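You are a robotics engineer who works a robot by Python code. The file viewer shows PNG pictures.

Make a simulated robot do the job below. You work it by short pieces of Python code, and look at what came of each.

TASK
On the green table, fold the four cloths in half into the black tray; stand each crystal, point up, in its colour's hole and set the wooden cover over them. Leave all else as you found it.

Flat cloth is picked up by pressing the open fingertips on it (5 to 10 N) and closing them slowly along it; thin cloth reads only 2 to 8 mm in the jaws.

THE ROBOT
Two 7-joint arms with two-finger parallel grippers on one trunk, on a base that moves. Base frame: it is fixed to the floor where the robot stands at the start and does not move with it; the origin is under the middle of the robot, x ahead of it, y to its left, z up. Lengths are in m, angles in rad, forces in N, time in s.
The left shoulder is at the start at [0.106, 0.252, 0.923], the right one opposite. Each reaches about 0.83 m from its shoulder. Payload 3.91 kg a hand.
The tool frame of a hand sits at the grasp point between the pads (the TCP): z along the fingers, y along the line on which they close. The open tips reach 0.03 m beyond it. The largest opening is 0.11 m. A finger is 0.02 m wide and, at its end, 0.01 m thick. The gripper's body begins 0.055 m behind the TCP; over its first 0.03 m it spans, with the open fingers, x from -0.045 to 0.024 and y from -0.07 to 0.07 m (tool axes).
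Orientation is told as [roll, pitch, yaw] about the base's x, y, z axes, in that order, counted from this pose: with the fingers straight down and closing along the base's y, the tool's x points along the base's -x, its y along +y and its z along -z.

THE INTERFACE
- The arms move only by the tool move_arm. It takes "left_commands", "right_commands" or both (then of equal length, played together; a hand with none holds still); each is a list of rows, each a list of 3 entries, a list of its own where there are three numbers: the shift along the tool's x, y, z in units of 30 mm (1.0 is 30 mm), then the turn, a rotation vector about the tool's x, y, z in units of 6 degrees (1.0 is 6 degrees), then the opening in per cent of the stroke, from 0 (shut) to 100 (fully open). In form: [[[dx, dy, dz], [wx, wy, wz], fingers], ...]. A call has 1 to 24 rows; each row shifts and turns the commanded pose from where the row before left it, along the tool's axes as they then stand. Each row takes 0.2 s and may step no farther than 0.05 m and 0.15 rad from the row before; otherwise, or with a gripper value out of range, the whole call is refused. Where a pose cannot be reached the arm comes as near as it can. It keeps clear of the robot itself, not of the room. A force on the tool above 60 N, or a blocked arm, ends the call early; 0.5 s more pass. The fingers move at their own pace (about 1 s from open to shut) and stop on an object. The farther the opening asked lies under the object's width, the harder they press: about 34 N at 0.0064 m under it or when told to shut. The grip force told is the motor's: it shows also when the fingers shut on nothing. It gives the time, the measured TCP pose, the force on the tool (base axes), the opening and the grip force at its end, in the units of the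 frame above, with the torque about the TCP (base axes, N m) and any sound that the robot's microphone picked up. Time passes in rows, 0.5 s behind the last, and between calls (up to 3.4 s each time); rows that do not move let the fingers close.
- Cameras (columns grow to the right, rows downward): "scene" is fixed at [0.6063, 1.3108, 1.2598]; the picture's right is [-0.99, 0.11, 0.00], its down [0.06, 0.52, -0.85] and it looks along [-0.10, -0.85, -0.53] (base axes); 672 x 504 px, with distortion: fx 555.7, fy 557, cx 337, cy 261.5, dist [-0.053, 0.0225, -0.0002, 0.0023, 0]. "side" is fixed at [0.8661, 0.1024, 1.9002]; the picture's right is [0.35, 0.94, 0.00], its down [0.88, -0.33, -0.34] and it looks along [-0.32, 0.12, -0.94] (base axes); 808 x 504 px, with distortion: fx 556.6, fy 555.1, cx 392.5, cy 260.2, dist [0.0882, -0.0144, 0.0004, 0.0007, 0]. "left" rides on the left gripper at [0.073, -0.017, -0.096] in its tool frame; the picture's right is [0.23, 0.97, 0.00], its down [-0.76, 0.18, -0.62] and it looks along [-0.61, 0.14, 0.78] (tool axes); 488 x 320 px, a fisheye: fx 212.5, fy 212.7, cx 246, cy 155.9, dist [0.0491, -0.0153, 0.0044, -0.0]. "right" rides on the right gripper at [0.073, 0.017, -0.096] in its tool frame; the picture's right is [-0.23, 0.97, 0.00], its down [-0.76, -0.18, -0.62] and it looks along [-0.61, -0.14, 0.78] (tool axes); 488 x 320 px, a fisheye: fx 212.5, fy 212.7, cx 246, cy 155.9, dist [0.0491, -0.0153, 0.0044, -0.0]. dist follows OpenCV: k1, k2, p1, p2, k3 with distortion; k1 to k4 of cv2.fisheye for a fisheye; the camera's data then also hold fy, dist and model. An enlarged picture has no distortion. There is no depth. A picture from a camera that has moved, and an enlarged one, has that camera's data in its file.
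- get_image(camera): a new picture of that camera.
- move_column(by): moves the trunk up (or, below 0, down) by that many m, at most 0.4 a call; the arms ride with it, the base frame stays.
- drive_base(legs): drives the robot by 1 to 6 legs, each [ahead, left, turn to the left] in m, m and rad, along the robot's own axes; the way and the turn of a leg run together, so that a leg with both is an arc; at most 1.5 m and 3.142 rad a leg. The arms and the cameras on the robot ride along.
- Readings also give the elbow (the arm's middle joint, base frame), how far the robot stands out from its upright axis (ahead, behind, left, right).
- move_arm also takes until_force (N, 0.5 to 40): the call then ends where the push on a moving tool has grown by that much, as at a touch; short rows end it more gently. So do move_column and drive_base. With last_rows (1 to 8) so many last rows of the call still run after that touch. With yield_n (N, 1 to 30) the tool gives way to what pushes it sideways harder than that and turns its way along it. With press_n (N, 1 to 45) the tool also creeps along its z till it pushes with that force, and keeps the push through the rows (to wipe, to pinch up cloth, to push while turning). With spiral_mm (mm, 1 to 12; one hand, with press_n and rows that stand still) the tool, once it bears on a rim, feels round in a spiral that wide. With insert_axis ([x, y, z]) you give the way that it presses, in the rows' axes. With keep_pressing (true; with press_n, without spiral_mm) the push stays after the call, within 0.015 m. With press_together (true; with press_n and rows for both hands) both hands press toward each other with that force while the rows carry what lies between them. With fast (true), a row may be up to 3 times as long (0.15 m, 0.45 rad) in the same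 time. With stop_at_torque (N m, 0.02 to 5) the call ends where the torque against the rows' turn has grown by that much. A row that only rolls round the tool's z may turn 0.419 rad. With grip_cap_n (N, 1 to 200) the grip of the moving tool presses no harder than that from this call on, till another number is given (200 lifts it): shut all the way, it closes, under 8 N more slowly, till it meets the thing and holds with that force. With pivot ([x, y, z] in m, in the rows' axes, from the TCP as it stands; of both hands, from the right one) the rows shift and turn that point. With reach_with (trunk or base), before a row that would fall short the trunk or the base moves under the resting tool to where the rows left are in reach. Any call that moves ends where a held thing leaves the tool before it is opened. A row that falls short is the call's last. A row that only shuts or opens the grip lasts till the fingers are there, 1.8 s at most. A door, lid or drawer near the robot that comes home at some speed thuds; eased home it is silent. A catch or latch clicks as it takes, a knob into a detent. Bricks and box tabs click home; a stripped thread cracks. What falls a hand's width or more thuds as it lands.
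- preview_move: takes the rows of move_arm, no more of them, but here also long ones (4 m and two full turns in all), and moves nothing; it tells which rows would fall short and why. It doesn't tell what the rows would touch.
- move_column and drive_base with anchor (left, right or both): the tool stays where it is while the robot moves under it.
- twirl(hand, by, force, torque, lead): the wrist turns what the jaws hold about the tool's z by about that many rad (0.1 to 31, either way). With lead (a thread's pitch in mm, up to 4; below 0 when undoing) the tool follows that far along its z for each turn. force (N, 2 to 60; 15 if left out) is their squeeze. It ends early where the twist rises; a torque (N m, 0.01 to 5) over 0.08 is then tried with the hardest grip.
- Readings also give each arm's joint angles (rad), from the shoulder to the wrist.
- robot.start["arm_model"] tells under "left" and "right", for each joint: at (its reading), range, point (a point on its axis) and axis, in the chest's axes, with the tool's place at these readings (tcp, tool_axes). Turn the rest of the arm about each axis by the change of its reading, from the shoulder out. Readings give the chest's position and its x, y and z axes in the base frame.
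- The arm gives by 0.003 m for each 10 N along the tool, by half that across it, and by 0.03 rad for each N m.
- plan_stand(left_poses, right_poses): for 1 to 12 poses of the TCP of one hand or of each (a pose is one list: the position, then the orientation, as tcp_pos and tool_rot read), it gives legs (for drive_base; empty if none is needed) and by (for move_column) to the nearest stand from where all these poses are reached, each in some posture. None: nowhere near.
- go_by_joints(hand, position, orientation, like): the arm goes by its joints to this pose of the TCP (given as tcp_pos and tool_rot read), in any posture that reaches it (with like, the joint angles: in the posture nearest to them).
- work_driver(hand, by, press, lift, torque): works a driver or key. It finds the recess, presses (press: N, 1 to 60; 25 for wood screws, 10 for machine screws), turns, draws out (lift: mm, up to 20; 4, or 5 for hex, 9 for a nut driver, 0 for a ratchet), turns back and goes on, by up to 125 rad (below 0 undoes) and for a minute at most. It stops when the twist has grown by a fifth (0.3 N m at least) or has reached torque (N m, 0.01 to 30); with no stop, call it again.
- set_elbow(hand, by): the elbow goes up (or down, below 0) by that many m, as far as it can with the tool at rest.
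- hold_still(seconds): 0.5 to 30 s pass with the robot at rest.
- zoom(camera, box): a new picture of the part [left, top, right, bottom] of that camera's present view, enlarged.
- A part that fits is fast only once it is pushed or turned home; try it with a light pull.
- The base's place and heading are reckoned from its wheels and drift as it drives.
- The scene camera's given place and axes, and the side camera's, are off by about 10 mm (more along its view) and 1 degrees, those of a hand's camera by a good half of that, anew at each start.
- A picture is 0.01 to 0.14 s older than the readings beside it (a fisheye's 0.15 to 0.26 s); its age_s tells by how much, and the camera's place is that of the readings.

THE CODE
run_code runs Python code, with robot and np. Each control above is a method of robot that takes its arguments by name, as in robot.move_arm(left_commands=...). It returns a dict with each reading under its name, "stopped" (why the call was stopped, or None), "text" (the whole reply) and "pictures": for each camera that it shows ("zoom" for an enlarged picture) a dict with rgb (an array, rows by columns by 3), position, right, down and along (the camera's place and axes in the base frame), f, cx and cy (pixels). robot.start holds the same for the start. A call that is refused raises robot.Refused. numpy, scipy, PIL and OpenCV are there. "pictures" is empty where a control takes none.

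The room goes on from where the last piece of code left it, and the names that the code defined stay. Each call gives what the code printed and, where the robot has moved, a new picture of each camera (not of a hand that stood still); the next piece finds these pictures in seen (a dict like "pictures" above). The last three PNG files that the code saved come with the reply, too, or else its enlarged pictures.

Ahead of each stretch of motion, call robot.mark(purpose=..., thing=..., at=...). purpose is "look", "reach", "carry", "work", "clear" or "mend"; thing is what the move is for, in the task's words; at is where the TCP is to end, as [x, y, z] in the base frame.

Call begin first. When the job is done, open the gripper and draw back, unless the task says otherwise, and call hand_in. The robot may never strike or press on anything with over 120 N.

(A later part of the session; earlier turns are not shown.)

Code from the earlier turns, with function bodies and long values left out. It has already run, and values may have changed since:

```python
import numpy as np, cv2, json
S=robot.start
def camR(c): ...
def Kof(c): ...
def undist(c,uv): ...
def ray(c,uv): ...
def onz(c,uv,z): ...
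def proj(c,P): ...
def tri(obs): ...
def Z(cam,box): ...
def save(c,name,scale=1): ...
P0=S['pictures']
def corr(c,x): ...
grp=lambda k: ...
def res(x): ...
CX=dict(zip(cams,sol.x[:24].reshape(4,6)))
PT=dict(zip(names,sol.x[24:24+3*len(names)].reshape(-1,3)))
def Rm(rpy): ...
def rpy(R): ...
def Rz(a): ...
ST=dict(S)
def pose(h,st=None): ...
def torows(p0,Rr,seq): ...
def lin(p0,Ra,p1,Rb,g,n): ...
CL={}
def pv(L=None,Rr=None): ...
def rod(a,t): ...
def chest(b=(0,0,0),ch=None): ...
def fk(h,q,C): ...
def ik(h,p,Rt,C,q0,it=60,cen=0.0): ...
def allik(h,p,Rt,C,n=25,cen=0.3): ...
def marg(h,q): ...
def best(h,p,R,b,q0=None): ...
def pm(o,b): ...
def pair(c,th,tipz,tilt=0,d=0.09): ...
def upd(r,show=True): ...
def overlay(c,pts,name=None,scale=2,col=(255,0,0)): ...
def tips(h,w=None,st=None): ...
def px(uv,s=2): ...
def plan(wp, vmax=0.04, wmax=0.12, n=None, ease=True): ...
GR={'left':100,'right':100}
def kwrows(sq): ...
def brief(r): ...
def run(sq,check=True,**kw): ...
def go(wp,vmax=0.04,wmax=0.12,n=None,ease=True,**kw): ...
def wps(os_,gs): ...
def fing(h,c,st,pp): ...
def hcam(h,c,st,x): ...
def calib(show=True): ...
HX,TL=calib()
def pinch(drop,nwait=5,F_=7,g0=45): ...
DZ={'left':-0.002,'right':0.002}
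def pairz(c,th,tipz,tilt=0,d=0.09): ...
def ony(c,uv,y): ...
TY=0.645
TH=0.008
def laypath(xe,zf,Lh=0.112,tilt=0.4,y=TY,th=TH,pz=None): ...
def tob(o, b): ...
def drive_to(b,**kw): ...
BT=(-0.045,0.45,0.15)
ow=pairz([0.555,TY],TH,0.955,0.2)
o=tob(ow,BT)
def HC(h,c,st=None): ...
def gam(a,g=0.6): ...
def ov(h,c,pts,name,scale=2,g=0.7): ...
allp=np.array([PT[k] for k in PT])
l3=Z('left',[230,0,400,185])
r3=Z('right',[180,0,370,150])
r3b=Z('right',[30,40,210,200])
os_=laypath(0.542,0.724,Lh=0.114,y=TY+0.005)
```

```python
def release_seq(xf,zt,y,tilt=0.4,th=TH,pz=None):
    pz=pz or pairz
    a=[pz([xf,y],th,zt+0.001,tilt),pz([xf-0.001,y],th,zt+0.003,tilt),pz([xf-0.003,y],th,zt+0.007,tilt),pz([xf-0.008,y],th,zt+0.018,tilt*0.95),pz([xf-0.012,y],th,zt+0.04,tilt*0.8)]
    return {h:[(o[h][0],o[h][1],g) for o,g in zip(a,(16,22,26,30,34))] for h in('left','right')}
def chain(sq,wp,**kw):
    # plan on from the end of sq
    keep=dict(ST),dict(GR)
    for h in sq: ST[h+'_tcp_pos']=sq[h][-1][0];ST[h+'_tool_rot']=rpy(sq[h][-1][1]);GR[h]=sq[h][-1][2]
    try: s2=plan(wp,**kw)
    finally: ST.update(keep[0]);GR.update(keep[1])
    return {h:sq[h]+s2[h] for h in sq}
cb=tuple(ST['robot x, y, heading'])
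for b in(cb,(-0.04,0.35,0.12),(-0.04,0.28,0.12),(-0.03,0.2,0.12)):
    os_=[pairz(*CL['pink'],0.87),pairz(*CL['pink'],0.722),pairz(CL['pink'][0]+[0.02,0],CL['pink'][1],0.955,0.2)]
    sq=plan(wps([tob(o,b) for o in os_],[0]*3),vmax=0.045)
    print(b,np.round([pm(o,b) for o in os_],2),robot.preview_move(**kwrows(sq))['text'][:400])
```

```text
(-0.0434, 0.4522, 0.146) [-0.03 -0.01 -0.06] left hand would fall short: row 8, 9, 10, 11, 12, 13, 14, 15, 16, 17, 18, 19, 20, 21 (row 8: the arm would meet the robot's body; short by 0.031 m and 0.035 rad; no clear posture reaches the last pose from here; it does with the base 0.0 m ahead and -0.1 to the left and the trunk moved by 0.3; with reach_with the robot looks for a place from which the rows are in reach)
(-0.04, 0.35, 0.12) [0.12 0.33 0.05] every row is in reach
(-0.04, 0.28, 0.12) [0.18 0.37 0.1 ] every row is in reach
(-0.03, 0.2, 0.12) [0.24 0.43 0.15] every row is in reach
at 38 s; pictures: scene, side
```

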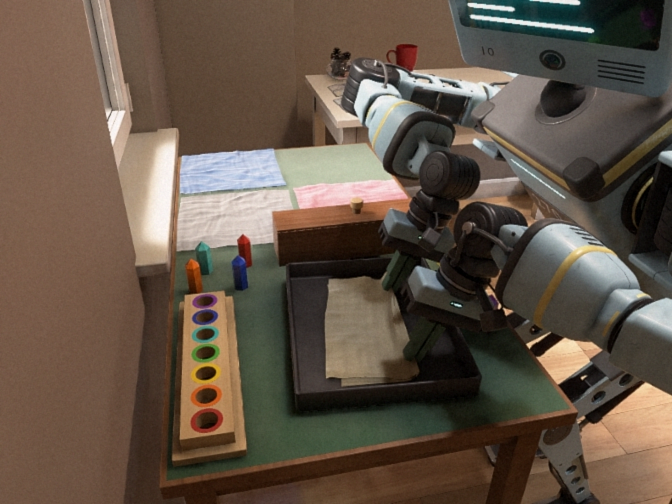

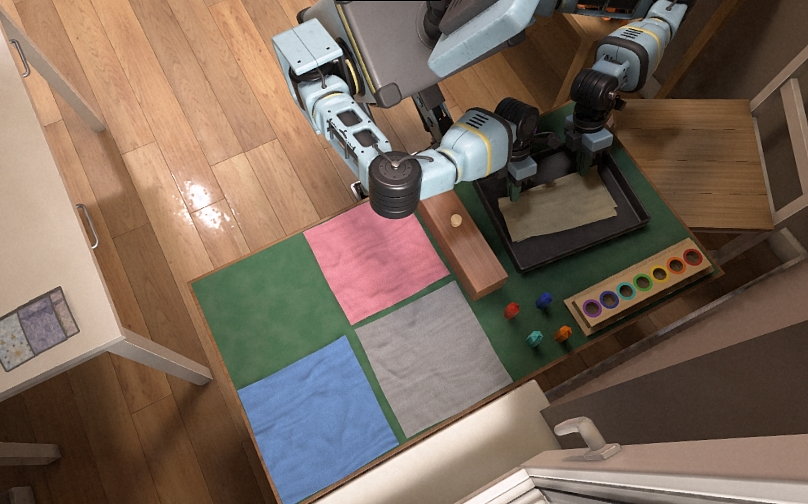

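```python
BP=(-0.04,0.28,0.125)
sq=release_seq(0.428,0.734,TY+0.005)
ow=pairz(*CL['pink'],0.87);o=tob(ow,BP)
sq=chain(sq,wps([pairz([0.42,TY-0.005],0.02,0.83,0.2),pairz([0.425,TY-0.09],0.07,0.87,0.08),o],[40,45,45]),vmax=0.04)
robot.mark(purpose='clear',thing='yellow cloth',at=o['left'][0].tolist())
r=run(sq)
za=Z('scene',[270,230,490,410]);save(gam(za['rgb']),'a.png');zb=Z('side',[470,130,660,280]);save(gam(zb['rgb']),'b.png')
```

```text
time 41.7; left_tcp_pos [0.422, 0.4843, 0.8988]; left_tool_rot [-0.005, 0.002, -1.425]; left_force [0.1, -0.1, 0.5]; left_torque [0.01, 0.0, 0.01]; left_grip_width 0.048; left_grip_force 0.1; left_joint angles [2.559, 0.136, -1.405, 1.616, 1.878, -1.758, -0.033]
right_tcp_pos [0.4454, 0.3057, 0.9019]; right_tool_rot [0.007, -0.003, -1.424]; right_force [-0.2, 0.1, 0.2]; right_torque [-0.01, -0.02, 0.0]; right_grip_width 0.048; right_grip_force 0.1; right_joint angles [2.548, 0.834, -1.37, 2.012, -1.222, 1.85, -0.326]
robot x, y, heading [-0.0434, 0.4523, 0.148]; 
 ["left joints allow a turn about the tool's z of: [2.967, -3.142]", "right joints allow a turn about the tool's z of: [3.316, -2.618]"]
at 42 s; pictures: scene, right, left, side, a.png, b.png
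```

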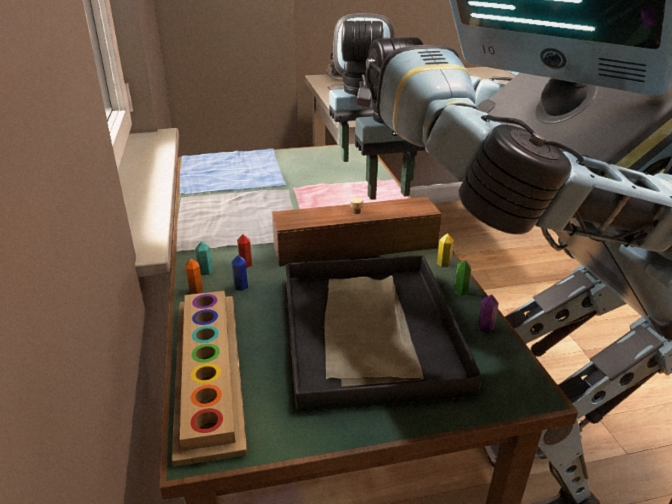

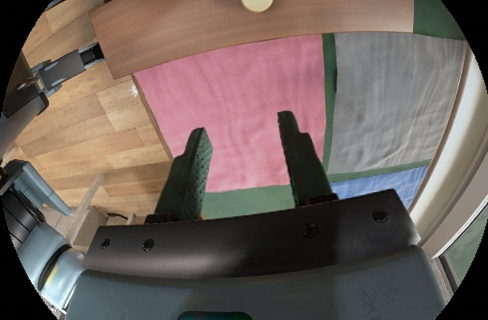

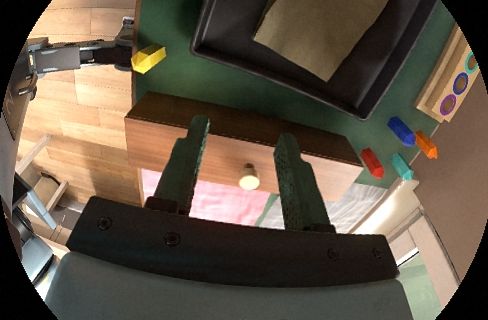

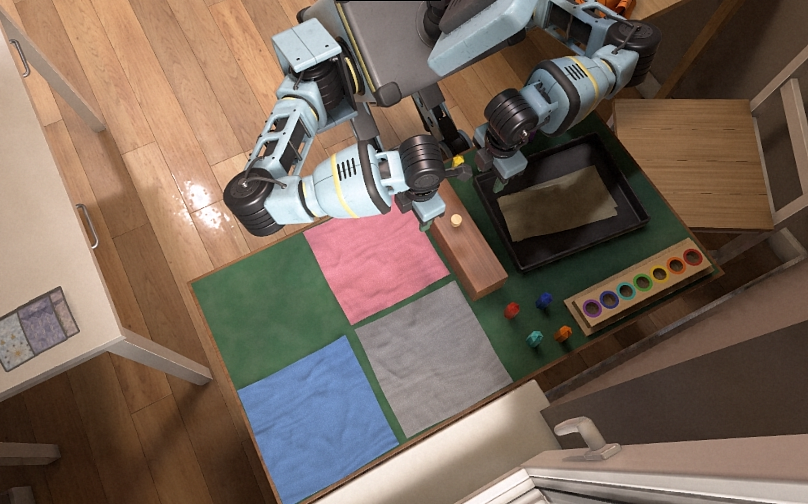

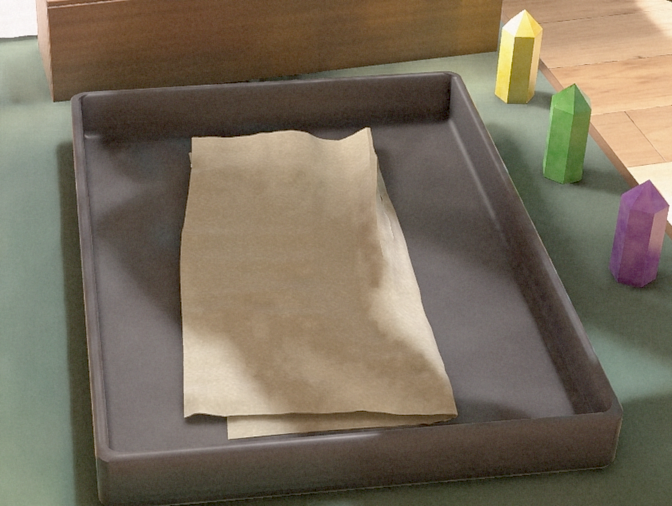

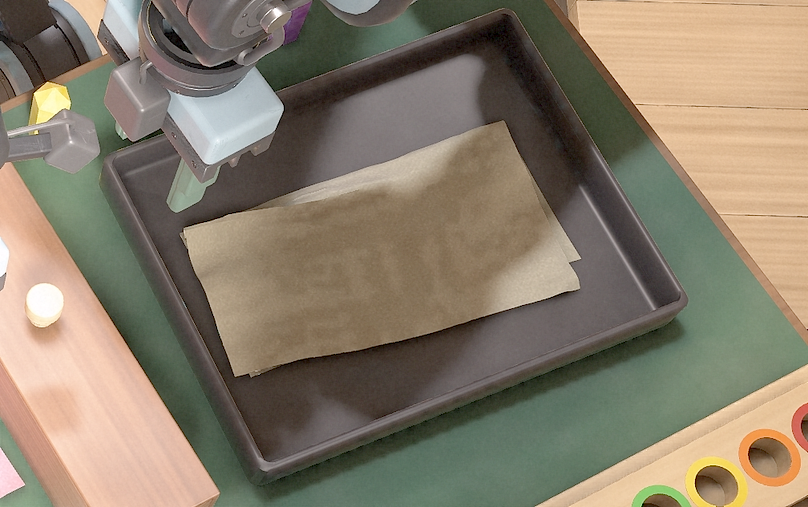

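```python
cb_=corr(zb,CX['side'])
q={k:onz(cb_,uv,0.728) for k,uv in {'fold-':(183,229),'fold+':(504,121),'top f-':(235,377),'low f-':(250,377),'top f+':(579,289),'low f+':(581,260)}.items()}
for k in q: print(k,q[k])
print(np.linalg.norm(q['top f+']-q['low f+']),np.linalg.norm(q['top f-']-q['low f-']))
for uv in((258,445),(655,308),(493,42),(128,185)): print('floor corner',onz(cb_,uv,0.724))
zc=Z('scene',[360,265,440,325]);save(gam(zc['rgb']),'a.png');zd=Z('scene',[315,345,435,400]);save(gam(zd['rgb']),'b.png')
ze=Z('left',[235,0,400,100]);save(gam(ze['rgb']),'c.png',2)
```

```text
fold- [0.4141 0.5245 0.728 ]
fold+ [0.4208 0.7695 0.728 ]
top f- [0.5265 0.5103 0.728 ]
low f- [0.5302 0.5196 0.728 ]
top f+ [0.5542 0.755  0.728 ]
low f+ [0.5356 0.7669 0.728 ]
0.022096777884705536 0.01001735299202352
floor corner [0.5748 0.5048 0.724 ]
floor corner [0.5845 0.7981 0.724 ]
floor corner [0.3596 0.7951 0.724 ]
floor corner [0.3675 0.5047 0.724 ]
at 42 s; pictures: a.png, b.png, c.png
```

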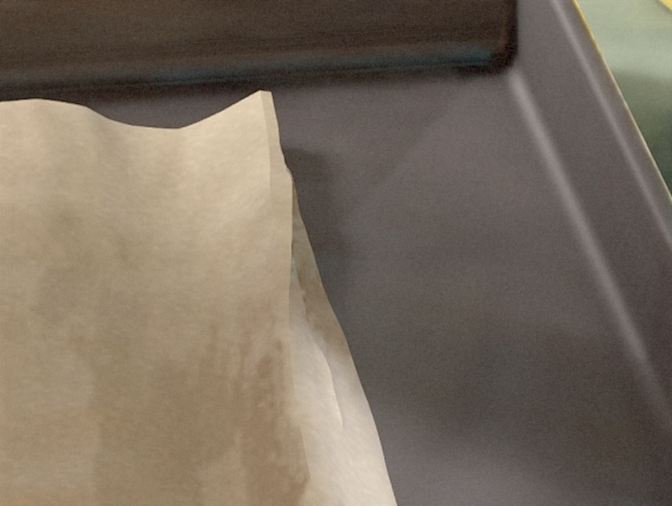

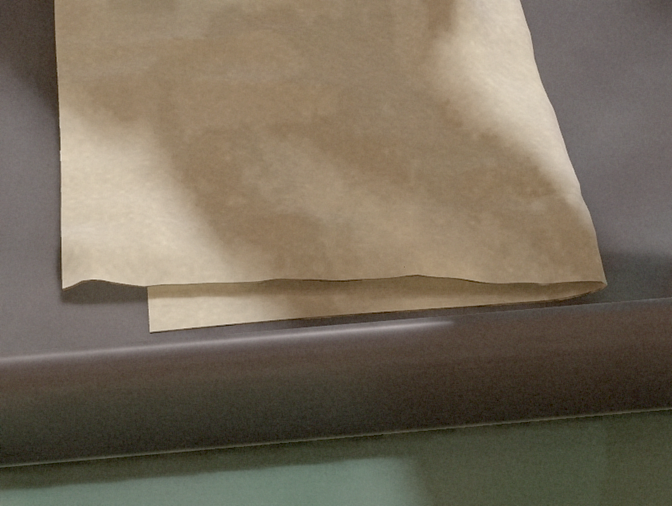

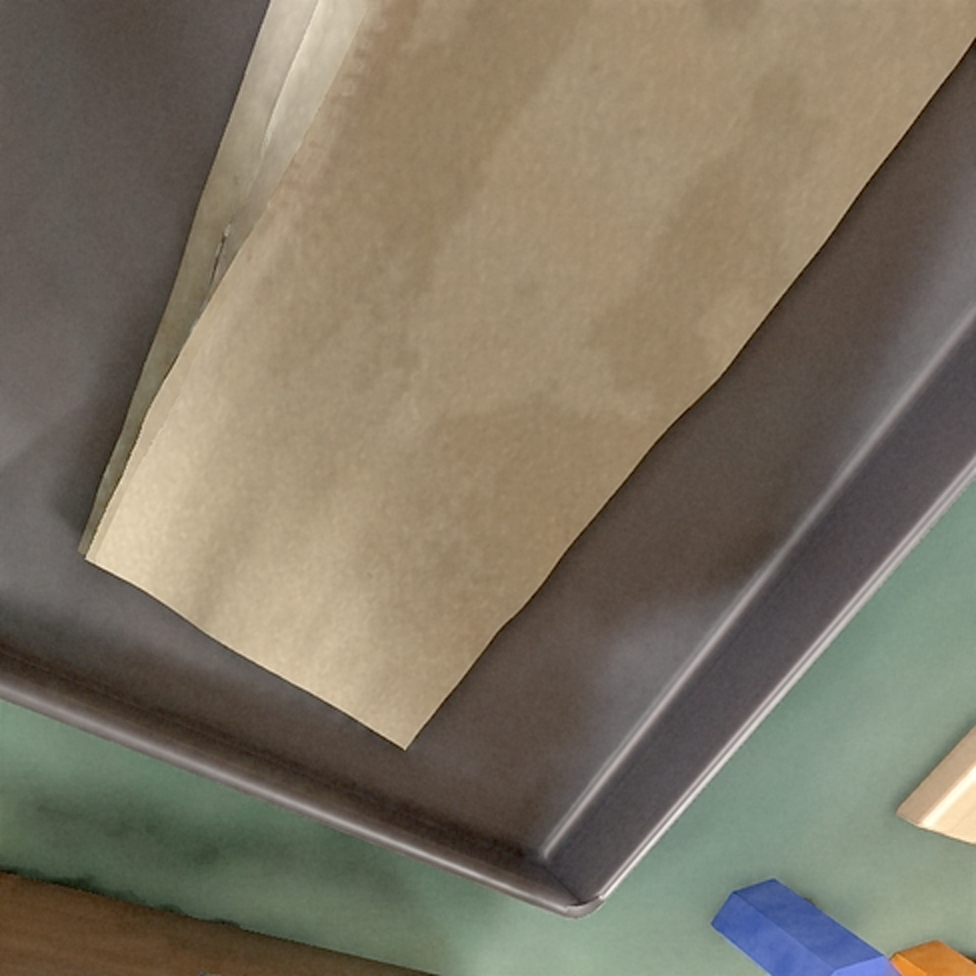

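```python
MOUNT={}
for h in('left','right'):
    c_=P0[h];p,R=pose(h,S);MOUNT[h]=(R.T@(c_['position']-p),camR(c_)@R)
def synth(h,p,rot):
    R=Rm(rot);d=dict(P0[h]);d['position']=np.array(p)+R@MOUNT[h][0];M=MOUNT[h][1]@R.T;d['right'],d['down'],d['along']=M
    return hcam(h,d,{h+'_tcp_pos':p,h+'_tool_rot':rot},HX[h])
for h,p,rot,pp in(('left',[0.456,0.0348,0.7678],[0.005,0,-1.48],[(91,49),(392,116)]),('left',[0.4556,0.0346,0.7493],[-0.002,0.002,-1.48],[(97,57),(396,140),(257,88)]),
                  ('right',[0.4708,-0.144,0.7678],[-0.003,0.001,-1.485],[(133,176),(396,127)]),('right',[0.4709,-0.1437,0.7536],[0.005,0.003,-1.485],[(140,188),(375,156)])):
    c_=synth(h,p,rot)
    print(h,[np.round(Rm(rot).T@(onz(c_,uv,0.7255+DZ[h])-p),4) for uv in pp])
robot.mark(purpose='reach',thing='pink cloth',at=ow['left'][0].tolist())
r=drive_to(BP)
ST4=dict(ST);l4=Z('left',[90,0,400,200]);r4=Z('right',[90,0,400,200])
ov('left',l4,allp,'l.png');ov('right',r4,allp,'r.png');
```

```text
left [array([ 0.0386, -0.1212,  0.0437]), array([0.0372, 0.1189, 0.0449])]
left [array([ 0.0387, -0.1034,  0.0261]), array([0.0256, 0.1184, 0.0256]), array([0.0343, 0.    , 0.0259])]
right [array([-0.0316, -0.1209,  0.0406]), array([-0.0276,  0.1272,  0.0399])]
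right [array([-0.035 , -0.1073,  0.0255]), array([-0.0436,  0.1013,  0.0265])]
time 43.9; left_tcp_pos [0.4248, 0.2974, 0.899]; left_tool_rot [-0.002, 0.0, -1.449]; left_force [0.2, 0.3, 0.5]; left_torque [-0.03, 0.03, 0.0]; left_grip_width 0.048; left_grip_force 0.0; left_joint angles [2.56, 0.136, -1.403, 1.62, 1.876, -1.756, -0.035]
right_tcp_pos [0.4447, 0.1181, 0.9016]; right_tool_rot [0.007, -0.004, -1.447]; right_force [0.1, 0.3, 0.2]; right_torque [-0.02, 0.02, 0.0]; right_grip_width 0.048; right_grip_force 0.0; right_joint angles [2.548, 0.834, -1.37, 2.011, -1.222, 1.85, -0.326]
robot x, y, heading [-0.0399, 0.2699, 0.123]; 
 []
at 44 s; pictures: scene, right, left, side, l.png, r.png
```

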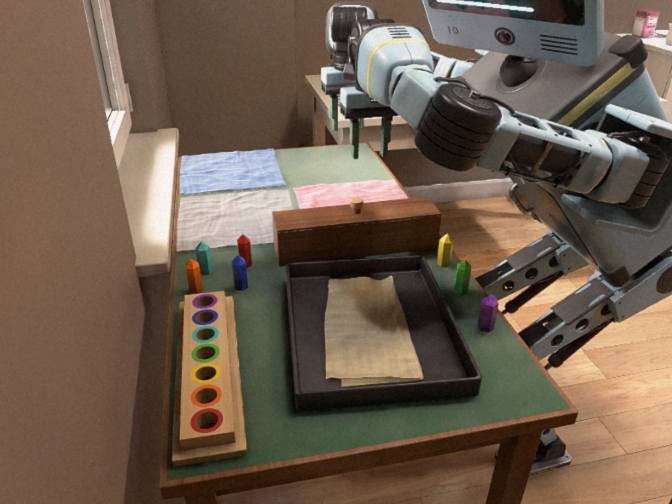

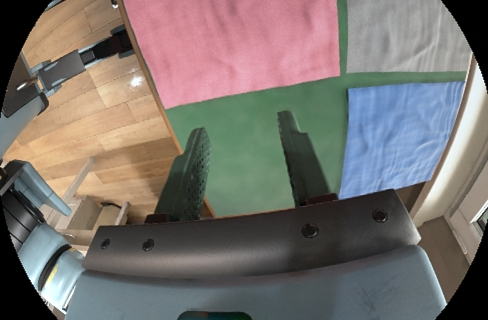

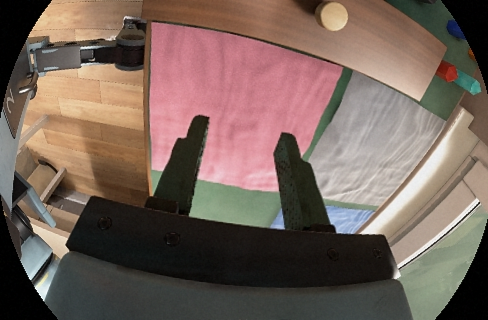

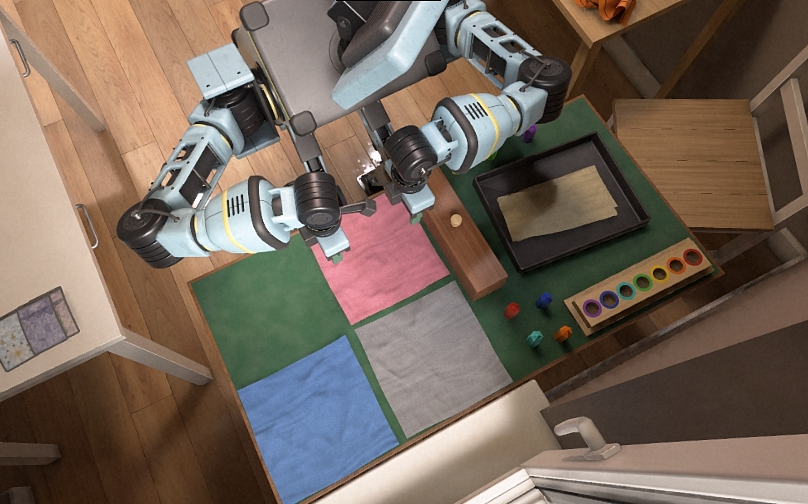

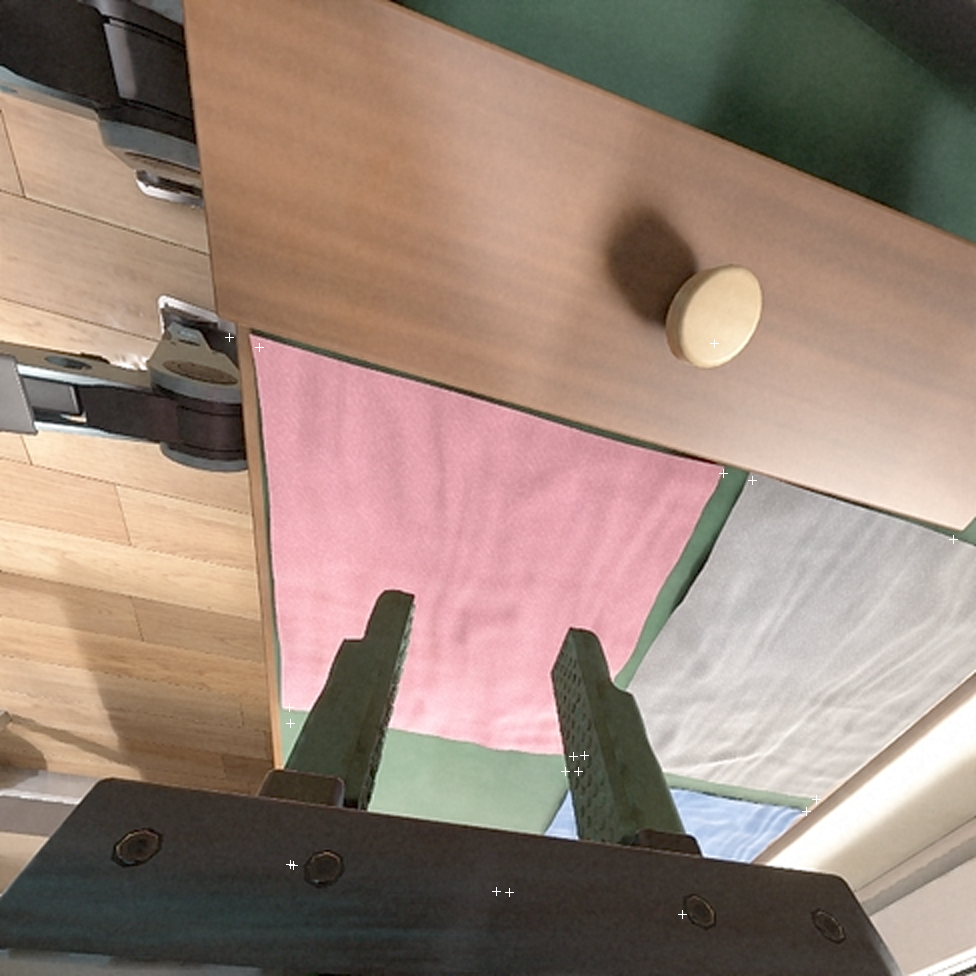

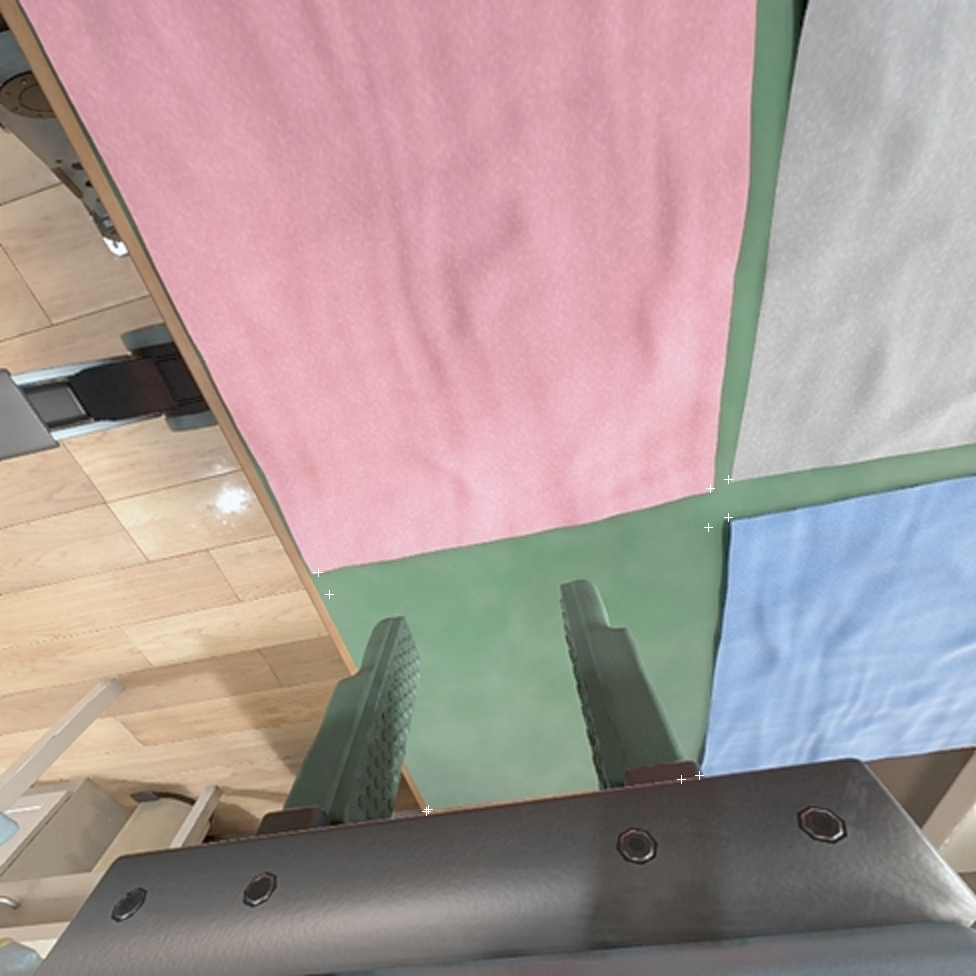

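```python
def cz_(h,c,uv,st=None,z=0.7255): return onz(HC(h,c,st),uv,z+DZ[h])
A={k:cz_('left',l4,px(uv)) for k,uv in {'n+':(249,334),'f+':(722,465),'n-':(283,708)}.items()}
B={k:cz_('right',r4,px(uv)) for k,uv in {'n-':(313,573),'f-':(713,491)}.items()}
for D in(A,B):
    for k in D: print(k,D[k],D[k]-PT['pink_'+k])
def from_edges(np_,fp,nm,fm):
    a=(nm+fm)[:2]/2;b=(np_+fp)[:2]/2;u=(b-a)/np.linalg.norm(b-a);return (a+b)/2,np.arctan2(-u[0],u[1])
c,th=from_edges(A['n+'],A['f+'],B['n-'],B['f-']);print(c,th,CL['pink'])
o=pairz(c,th,0.732,0,0.088)
robot.mark(purpose='reach',thing='pink cloth',at=o['left'][0].tolist())
r=go(wps([pairz(c,th,0.80,0,0.088),o],[45,45]),vmax=0.03)
l5=Z('left',[70,10,420,200]);r5=Z('right',[100,60,420,220])
ov('left',l5,allp,'l.png');ov('right',r5,allp,'r.png');
```

```text
n+ [0.2922 0.3237 0.7235] [-0.0058  0.0029 -0.003 ]
f+ [0.5417 0.3536 0.7235] [-0.0023  0.0032 -0.002 ]
n- [0.3233 0.073  0.7235] [-0.0045 -0.0025 -0.0001]
n- [0.3262 0.0765 0.7275] [-0.0017  0.0011  0.0039]
f- [0.5754 0.1032 0.7275] [ 0.0012 -0.0015  0.0018]
[0.4339 0.2143] 0.1351572352992407 (array([0.436 , 0.2129]), np.float64(0.12158159483039269))
time 45.8; left_tcp_pos [0.4221, 0.3008, 0.7599]; left_tool_rot [0.0, 0.004, -1.44]; left_force [-0.2, 0.2, 0.4]; left_torque [-0.03, -0.03, 0.01]; left_grip_width 0.048; left_grip_force 0.0; left_joint angles [2.346, 0.176, -1.574, 1.768, 1.649, -1.569, 0.03]
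right_tcp_pos [0.4459, 0.1269, 0.7634]; right_tool_rot [0.002, 0.0, -1.44]; right_force [0.1, 0.4, 0.1]; right_torque [-0.06, 0.01, 0.01]; right_grip_width 0.048; right_grip_force 0.0; right_joint angles [2.3, 0.866, -1.511, 2.136, -1.508, 1.63, -0.307]
robot x, y, heading [-0.0398, 0.2695, 0.123]; 
 ["left joints allow a turn about the tool's z of: [2.967, -2.967]", "right joints allow a turn about the tool's z of: [3.316, -2.618]"]
at 46 s; pictures: scene, right, left, side, l.png, r.png
```

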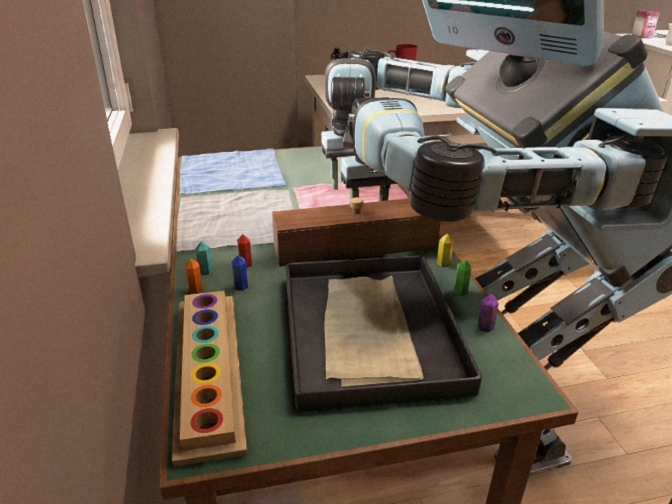

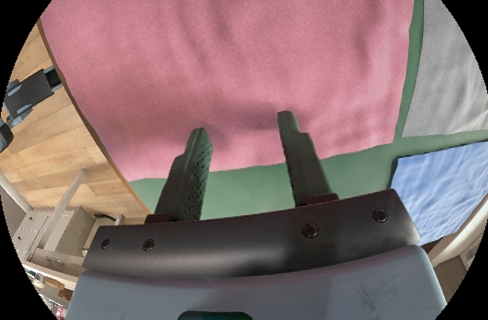

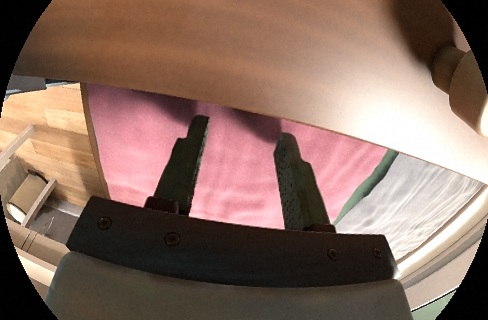

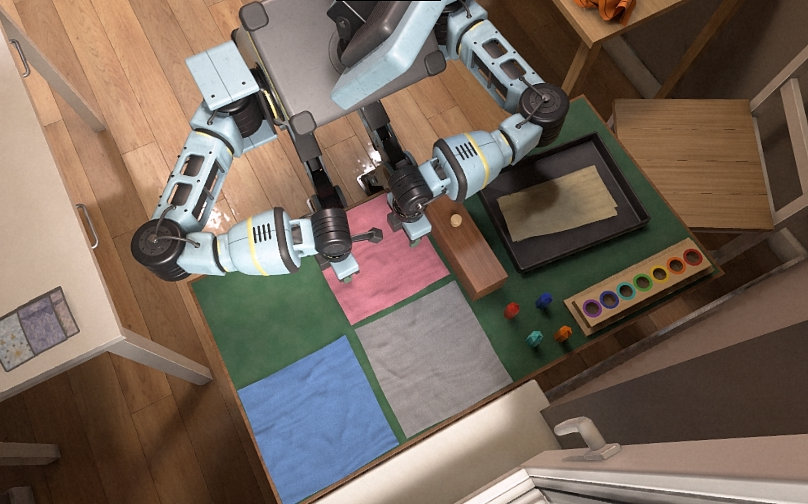

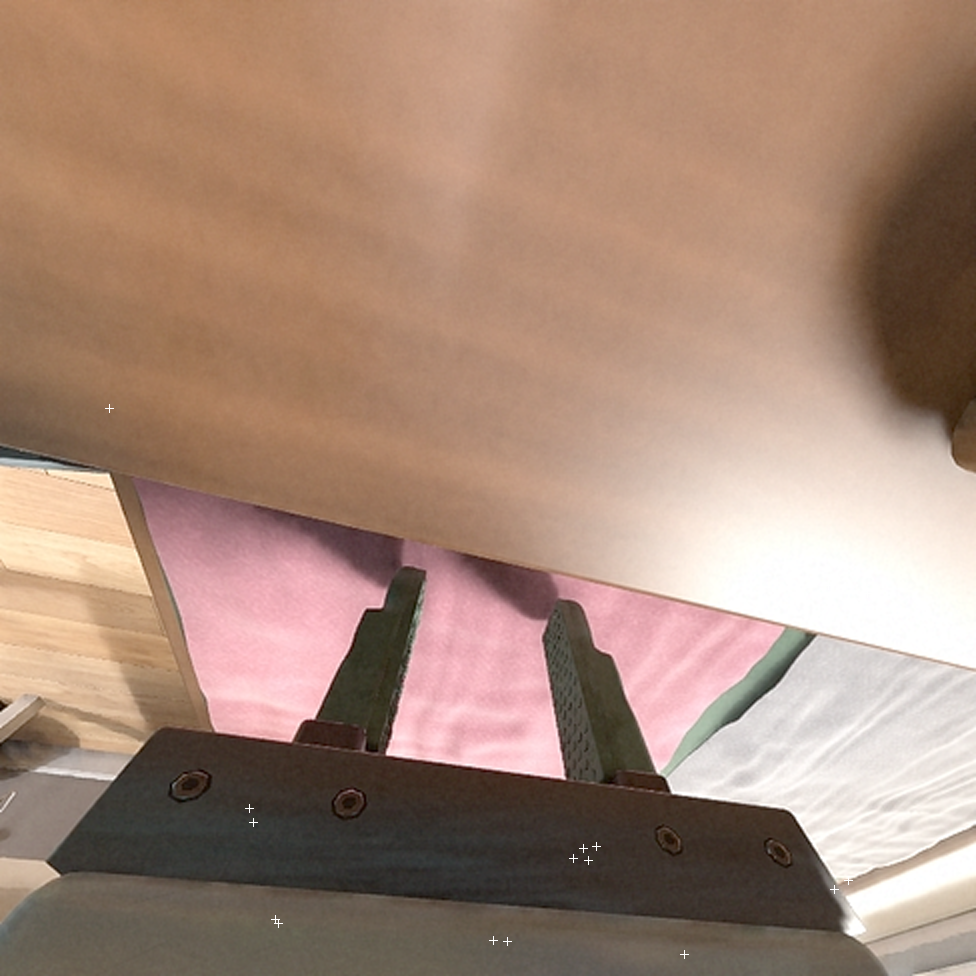

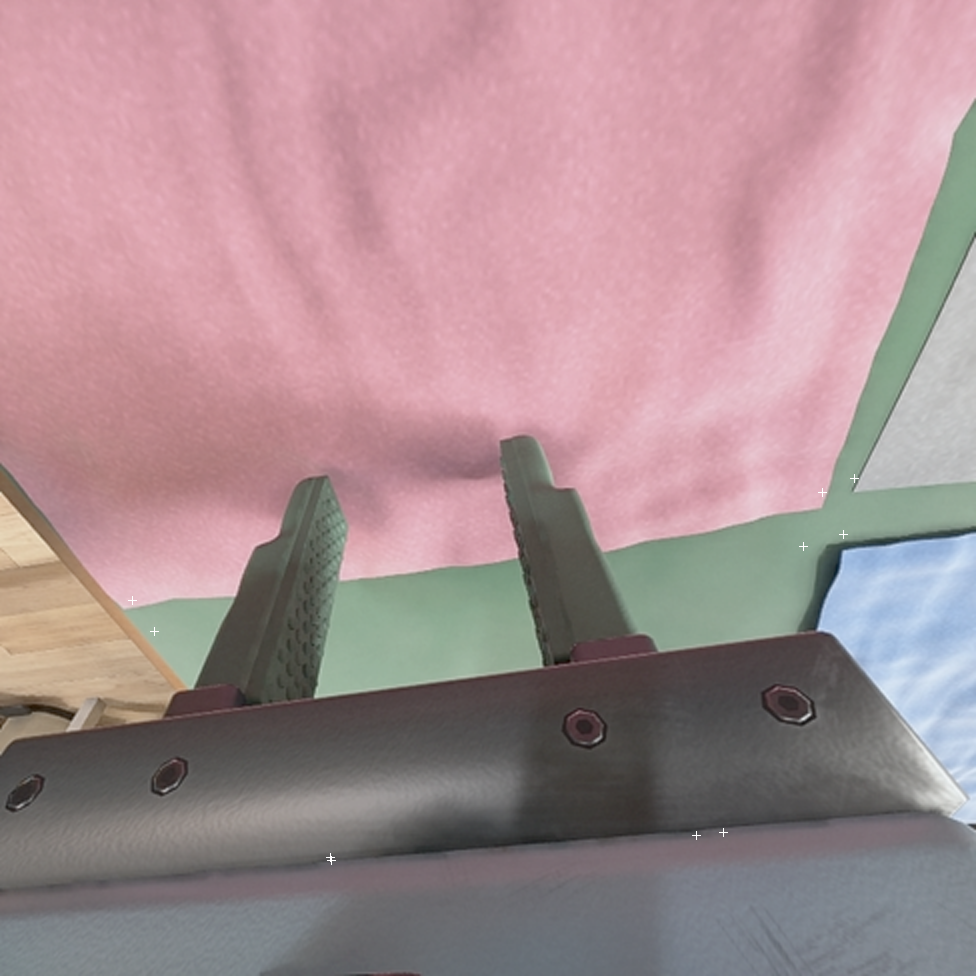

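```python
def intool(h,P): p,R=pose(h);return R.T@(P-p)
for h,c_,pp in(('left',l5,[(147,510),(770,640),(180,625),(725,700)]),('right',r5,[(124,609),(823,508),(60,535),(875,360)])):
    print(h,[np.round(intool(h,cz_(h,c_,px(uv))),4) for uv in pp])
def press(dy=(0,0),drop=0.008,n=5,F_=9,g=45):
    kw={}
    for h,y in zip(('left','right'),dy): kw[h+'_commands']=[[[0,y/0.03,drop/0.03/2],[0,0,0],g],[[0,0,drop/0.03/2],[0,0,0],g]]+[[[0,0,0],[0,0,0],g]]*n
    t0={h:(np.array(ST[h+'_force']),np.array(ST[h+'_torque'])) for h in('left','right')}
    r=upd(robot.move_arm(**kw,press_n=F_),False);brief(r)
    for h in t0:
        R=pose(h)[1];f=R.T@(np.array(ST[h+'_force'])-t0[h][0]);t=R.T@(np.array(ST[h+'_torque'])-t0[h][1])-np.cross([0,0,0.026],f)
        print(h,'f',f,'t',t,'centre of pressure y',t[0]/f[2],'x',-t[1]/f[2])
    return r
```

```text
left [array([ 0.0037, -0.1222,  0.0364]), array([0.0028, 0.1267, 0.0364]), array([-0.0482, -0.1251,  0.0362]), array([-0.0366,  0.1311,  0.0363])]
right [array([-0.036 , -0.1256,  0.0356]), array([-0.0438,  0.1248,  0.0361]), array([ 0.0009, -0.1256,  0.0356]), array([0.0049, 0.1254, 0.0362])]
at 46 s; pictures: none, as the robot has not moved
```

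```python
robot.mark(purpose='work',thing='pink cloth',at=[0.424,0.301,0.749])
r=press((0.002,0.0),0.008,4)
```

```text
time 47.1; left_tcp_pos [0.4242, 0.3008, 0.7492]; left_tool_rot [-0.003, 0.002, -1.441]; left_force [1.2, -0.3, 10.2]; left_torque [-0.03, 0.19, 0.02]; left_grip_width 0.048; left_grip_force 0.1; left_joint angles [2.325, 0.175, -1.585, 1.759, 1.628, -1.557, 0.021]
right_tcp_pos [0.4457, 0.1268, 0.7534]; right_tool_rot [0.007, 0.002, -1.44]; right_force [0.0, 0.2, 7.3]; right_torque [-0.02, -0.08, 0.0]; right_grip_width 0.048; right_grip_force 0.1; right_joint angles [2.278, 0.869, -1.518, 2.14, -1.538, 1.614, -0.307]
robot x, y, heading [-0.0398, 0.2695, 0.123]; 
 ["left joints allow a turn about the tool's z of: [2.967, -2.967]", "right joints allow a turn about the tool's z of: [3.316, -2.618]"]
left f [-0.6574  1.2941 -9.8053] t [ 0.2518  0.0455 -0.0096] centre of pressure y -0.025681675013674358 x 0.0046443033795984705
right f [-0.1708 -0.0748 -7.2011] t [-0.0964  0.0323  0.01  ] centre of pressure y 0.013388795741758911 x 0.004484468684247179
at 47 s; pictures: scene, right, left, side
```

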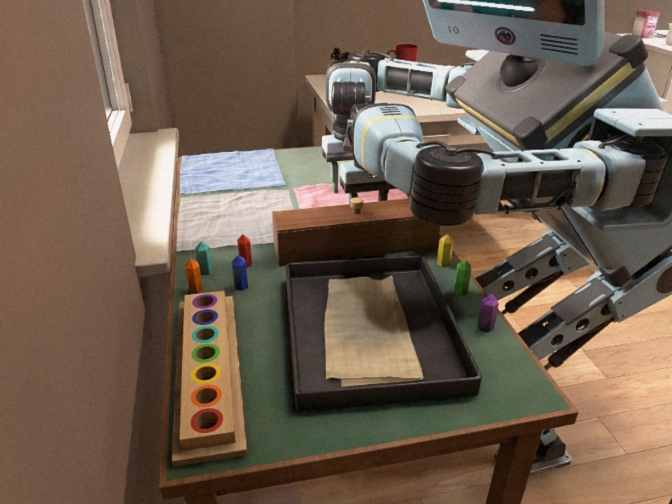

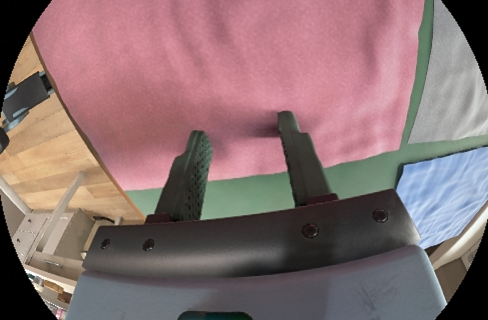

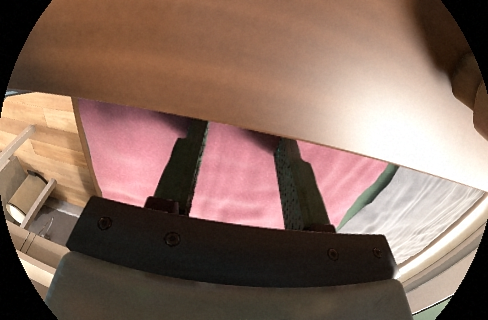

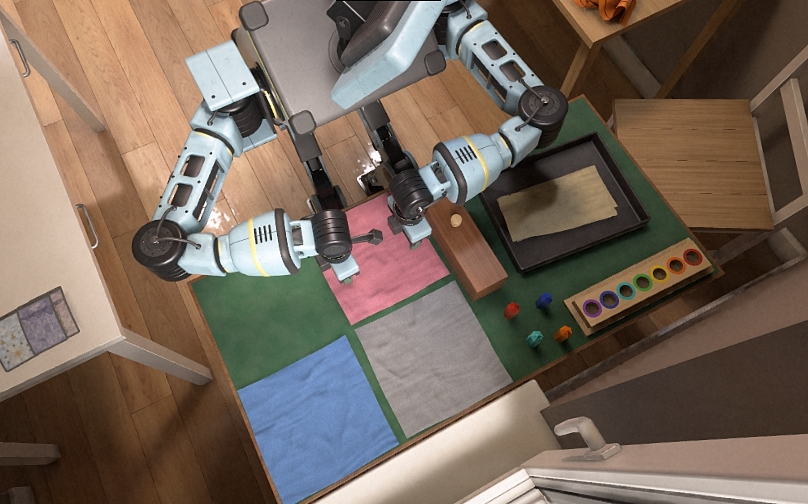

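```python
T0={'left':(np.array([-0.2,0.2,0.4]),np.array([-0.03,-0.03,0.01])),'right':(np.array([0.1,0.4,0.1]),np.array([-0.06,0.01,0.01]))}
def cop():
    out={}
    for h in T0:
        R=pose(h)[1];f=R.T@(np.array(ST[h+'_force'])-T0[h][0]);t=R.T@(np.array(ST[h+'_torque'])-T0[h][1])-np.cross([0,0,0.026],f)
        print(h,'f',f,'t',t,'centre of pressure y',round(t[0]/f[2],4),'x',round(-t[1]/f[2],4));out[h]=t[0]
    return out
def level(a,F_=9,g=45):
    kw={h+'_commands':[[[0,0.026*x/0.03,0],[x/np.radians(6),0,0],g]]+[[[0,0,0],[0,0,0],g]]*2 for h,x in zip(('left','right'),a)}
    r=upd(robot.move_arm(**kw,press_n=F_),False);brief(r);return cop()
level((0.012,-0.004))
```

```text
time 47.9; left_tcp_pos [0.4243, 0.3007, 0.7492]; left_tool_rot [-0.005, 0.0, -1.435]; left_force [0.7, -0.9, 9.2]; left_torque [0.0, -0.12, -0.07]; left_grip_width 0.048; left_grip_force 0.4; left_joint angles [2.323, 0.175, -1.583, 1.759, 1.63, -1.559, 0.024]
right_tcp_pos [0.4457, 0.1268, 0.7534]; right_tool_rot [0.007, 0.002, -1.44]; right_force [-0.7, 0.1, 7.6]; right_torque [-0.01, -0.11, 0.0]; right_grip_width 0.048; right_grip_force 0.1; right_joint angles [2.278, 0.869, -1.517, 2.14, -1.538, 1.614, -0.307]
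robot x, y, heading [-0.0398, 0.2695, 0.123]; 
 ["left joints allow a turn about the tool's z of: [2.967, -2.967]", "right joints allow a turn about the tool's z of: [3.316, -2.618]"]
left f [-1.2117  0.6988 -8.8036] t [-0.0751  0.0494  0.0799] centre of pressure y 0.0085 x 0.0056
right f [-0.1781 -0.7798 -7.506 ] t [-0.1458  0.0385  0.01  ] centre of pressure y 0.0194 x 0.0051
at 48 s; pictures: scene, side
```

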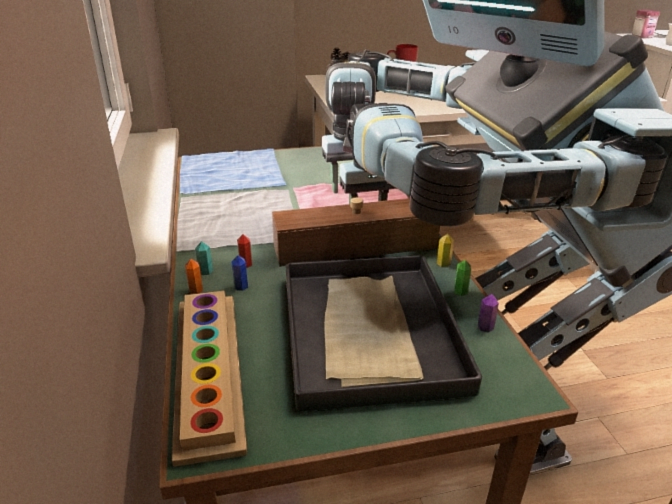

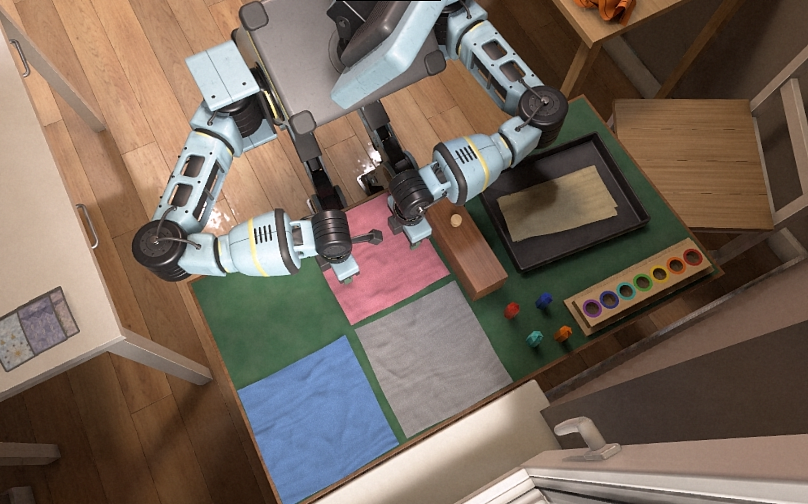

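```python
def close(a=(0,0),F_=9,g0=45):
    kw={h+'_commands':[[[0,0.026*x/0.03,0],[x/np.radians(6),0,0],g0],[[0,0,0],[0,0,0],g0]]+[[[0,0,0],[0,0,0],g] for g in list(range(g0-5,14,-5))+[8,0,0]] for h,x in zip(('left','right'),a)}
    r=upd(robot.move_arm(**kw,press_n=F_),False);brief(r);GR['left']=GR['right']=0;return r
print(ST['time'])
robot.mark(purpose='work',thing='pink cloth',at=[0.424,0.301,0.749])
r=close((0,-0.008))
l6=Z('left',[70,10,420,200]);r6=Z('right',[100,60,420,220])
ov('left',l6,allp,'l.png');ov('right',r6,allp,'r.png');
```

```text
47.9
stopped stopped in row 8 (left hand): the held thing left the tool; the commanded pose is now the measured one; time 51.2; left_tcp_pos [0.4246, 0.3005, 0.7494]; left_tool_rot [0.0, 0.001, -1.438]; left_force [0.2, -0.1, 1.2]; left_torque [0.04, -0.01, 0.01]; left_grip_width 0.017; left_grip_force 1.3; left_joint angles [2.325, 0.175, -1.583, 1.761, 1.627, -1.56, 0.024]
right_tcp_pos [0.4447, 0.1268, 0.7536]; right_tool_rot [0.009, 0.005, -1.44]; right_force [-0.9, 0.6, 2.5]; right_torque [-0.05, 0.04, 0.01]; right_grip_width 0.0149; right_grip_force 0.3; right_joint angles [2.276, 0.873, -1.513, 2.147, -1.539, 1.614, -0.304]
robot x, y, heading [-0.0398, 0.2696, 0.123]; 
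 ["left joints allow a turn about the tool's z of: [2.967, -2.967]", "right joints allow a turn about the tool's z of: [3.316, -2.618]", 'stopped in row 8 (left hand): the held thing left the tool; the commanded pose is now the measured one']
at 51 s; pictures: scene, right, left, side, l.png, r.png
```

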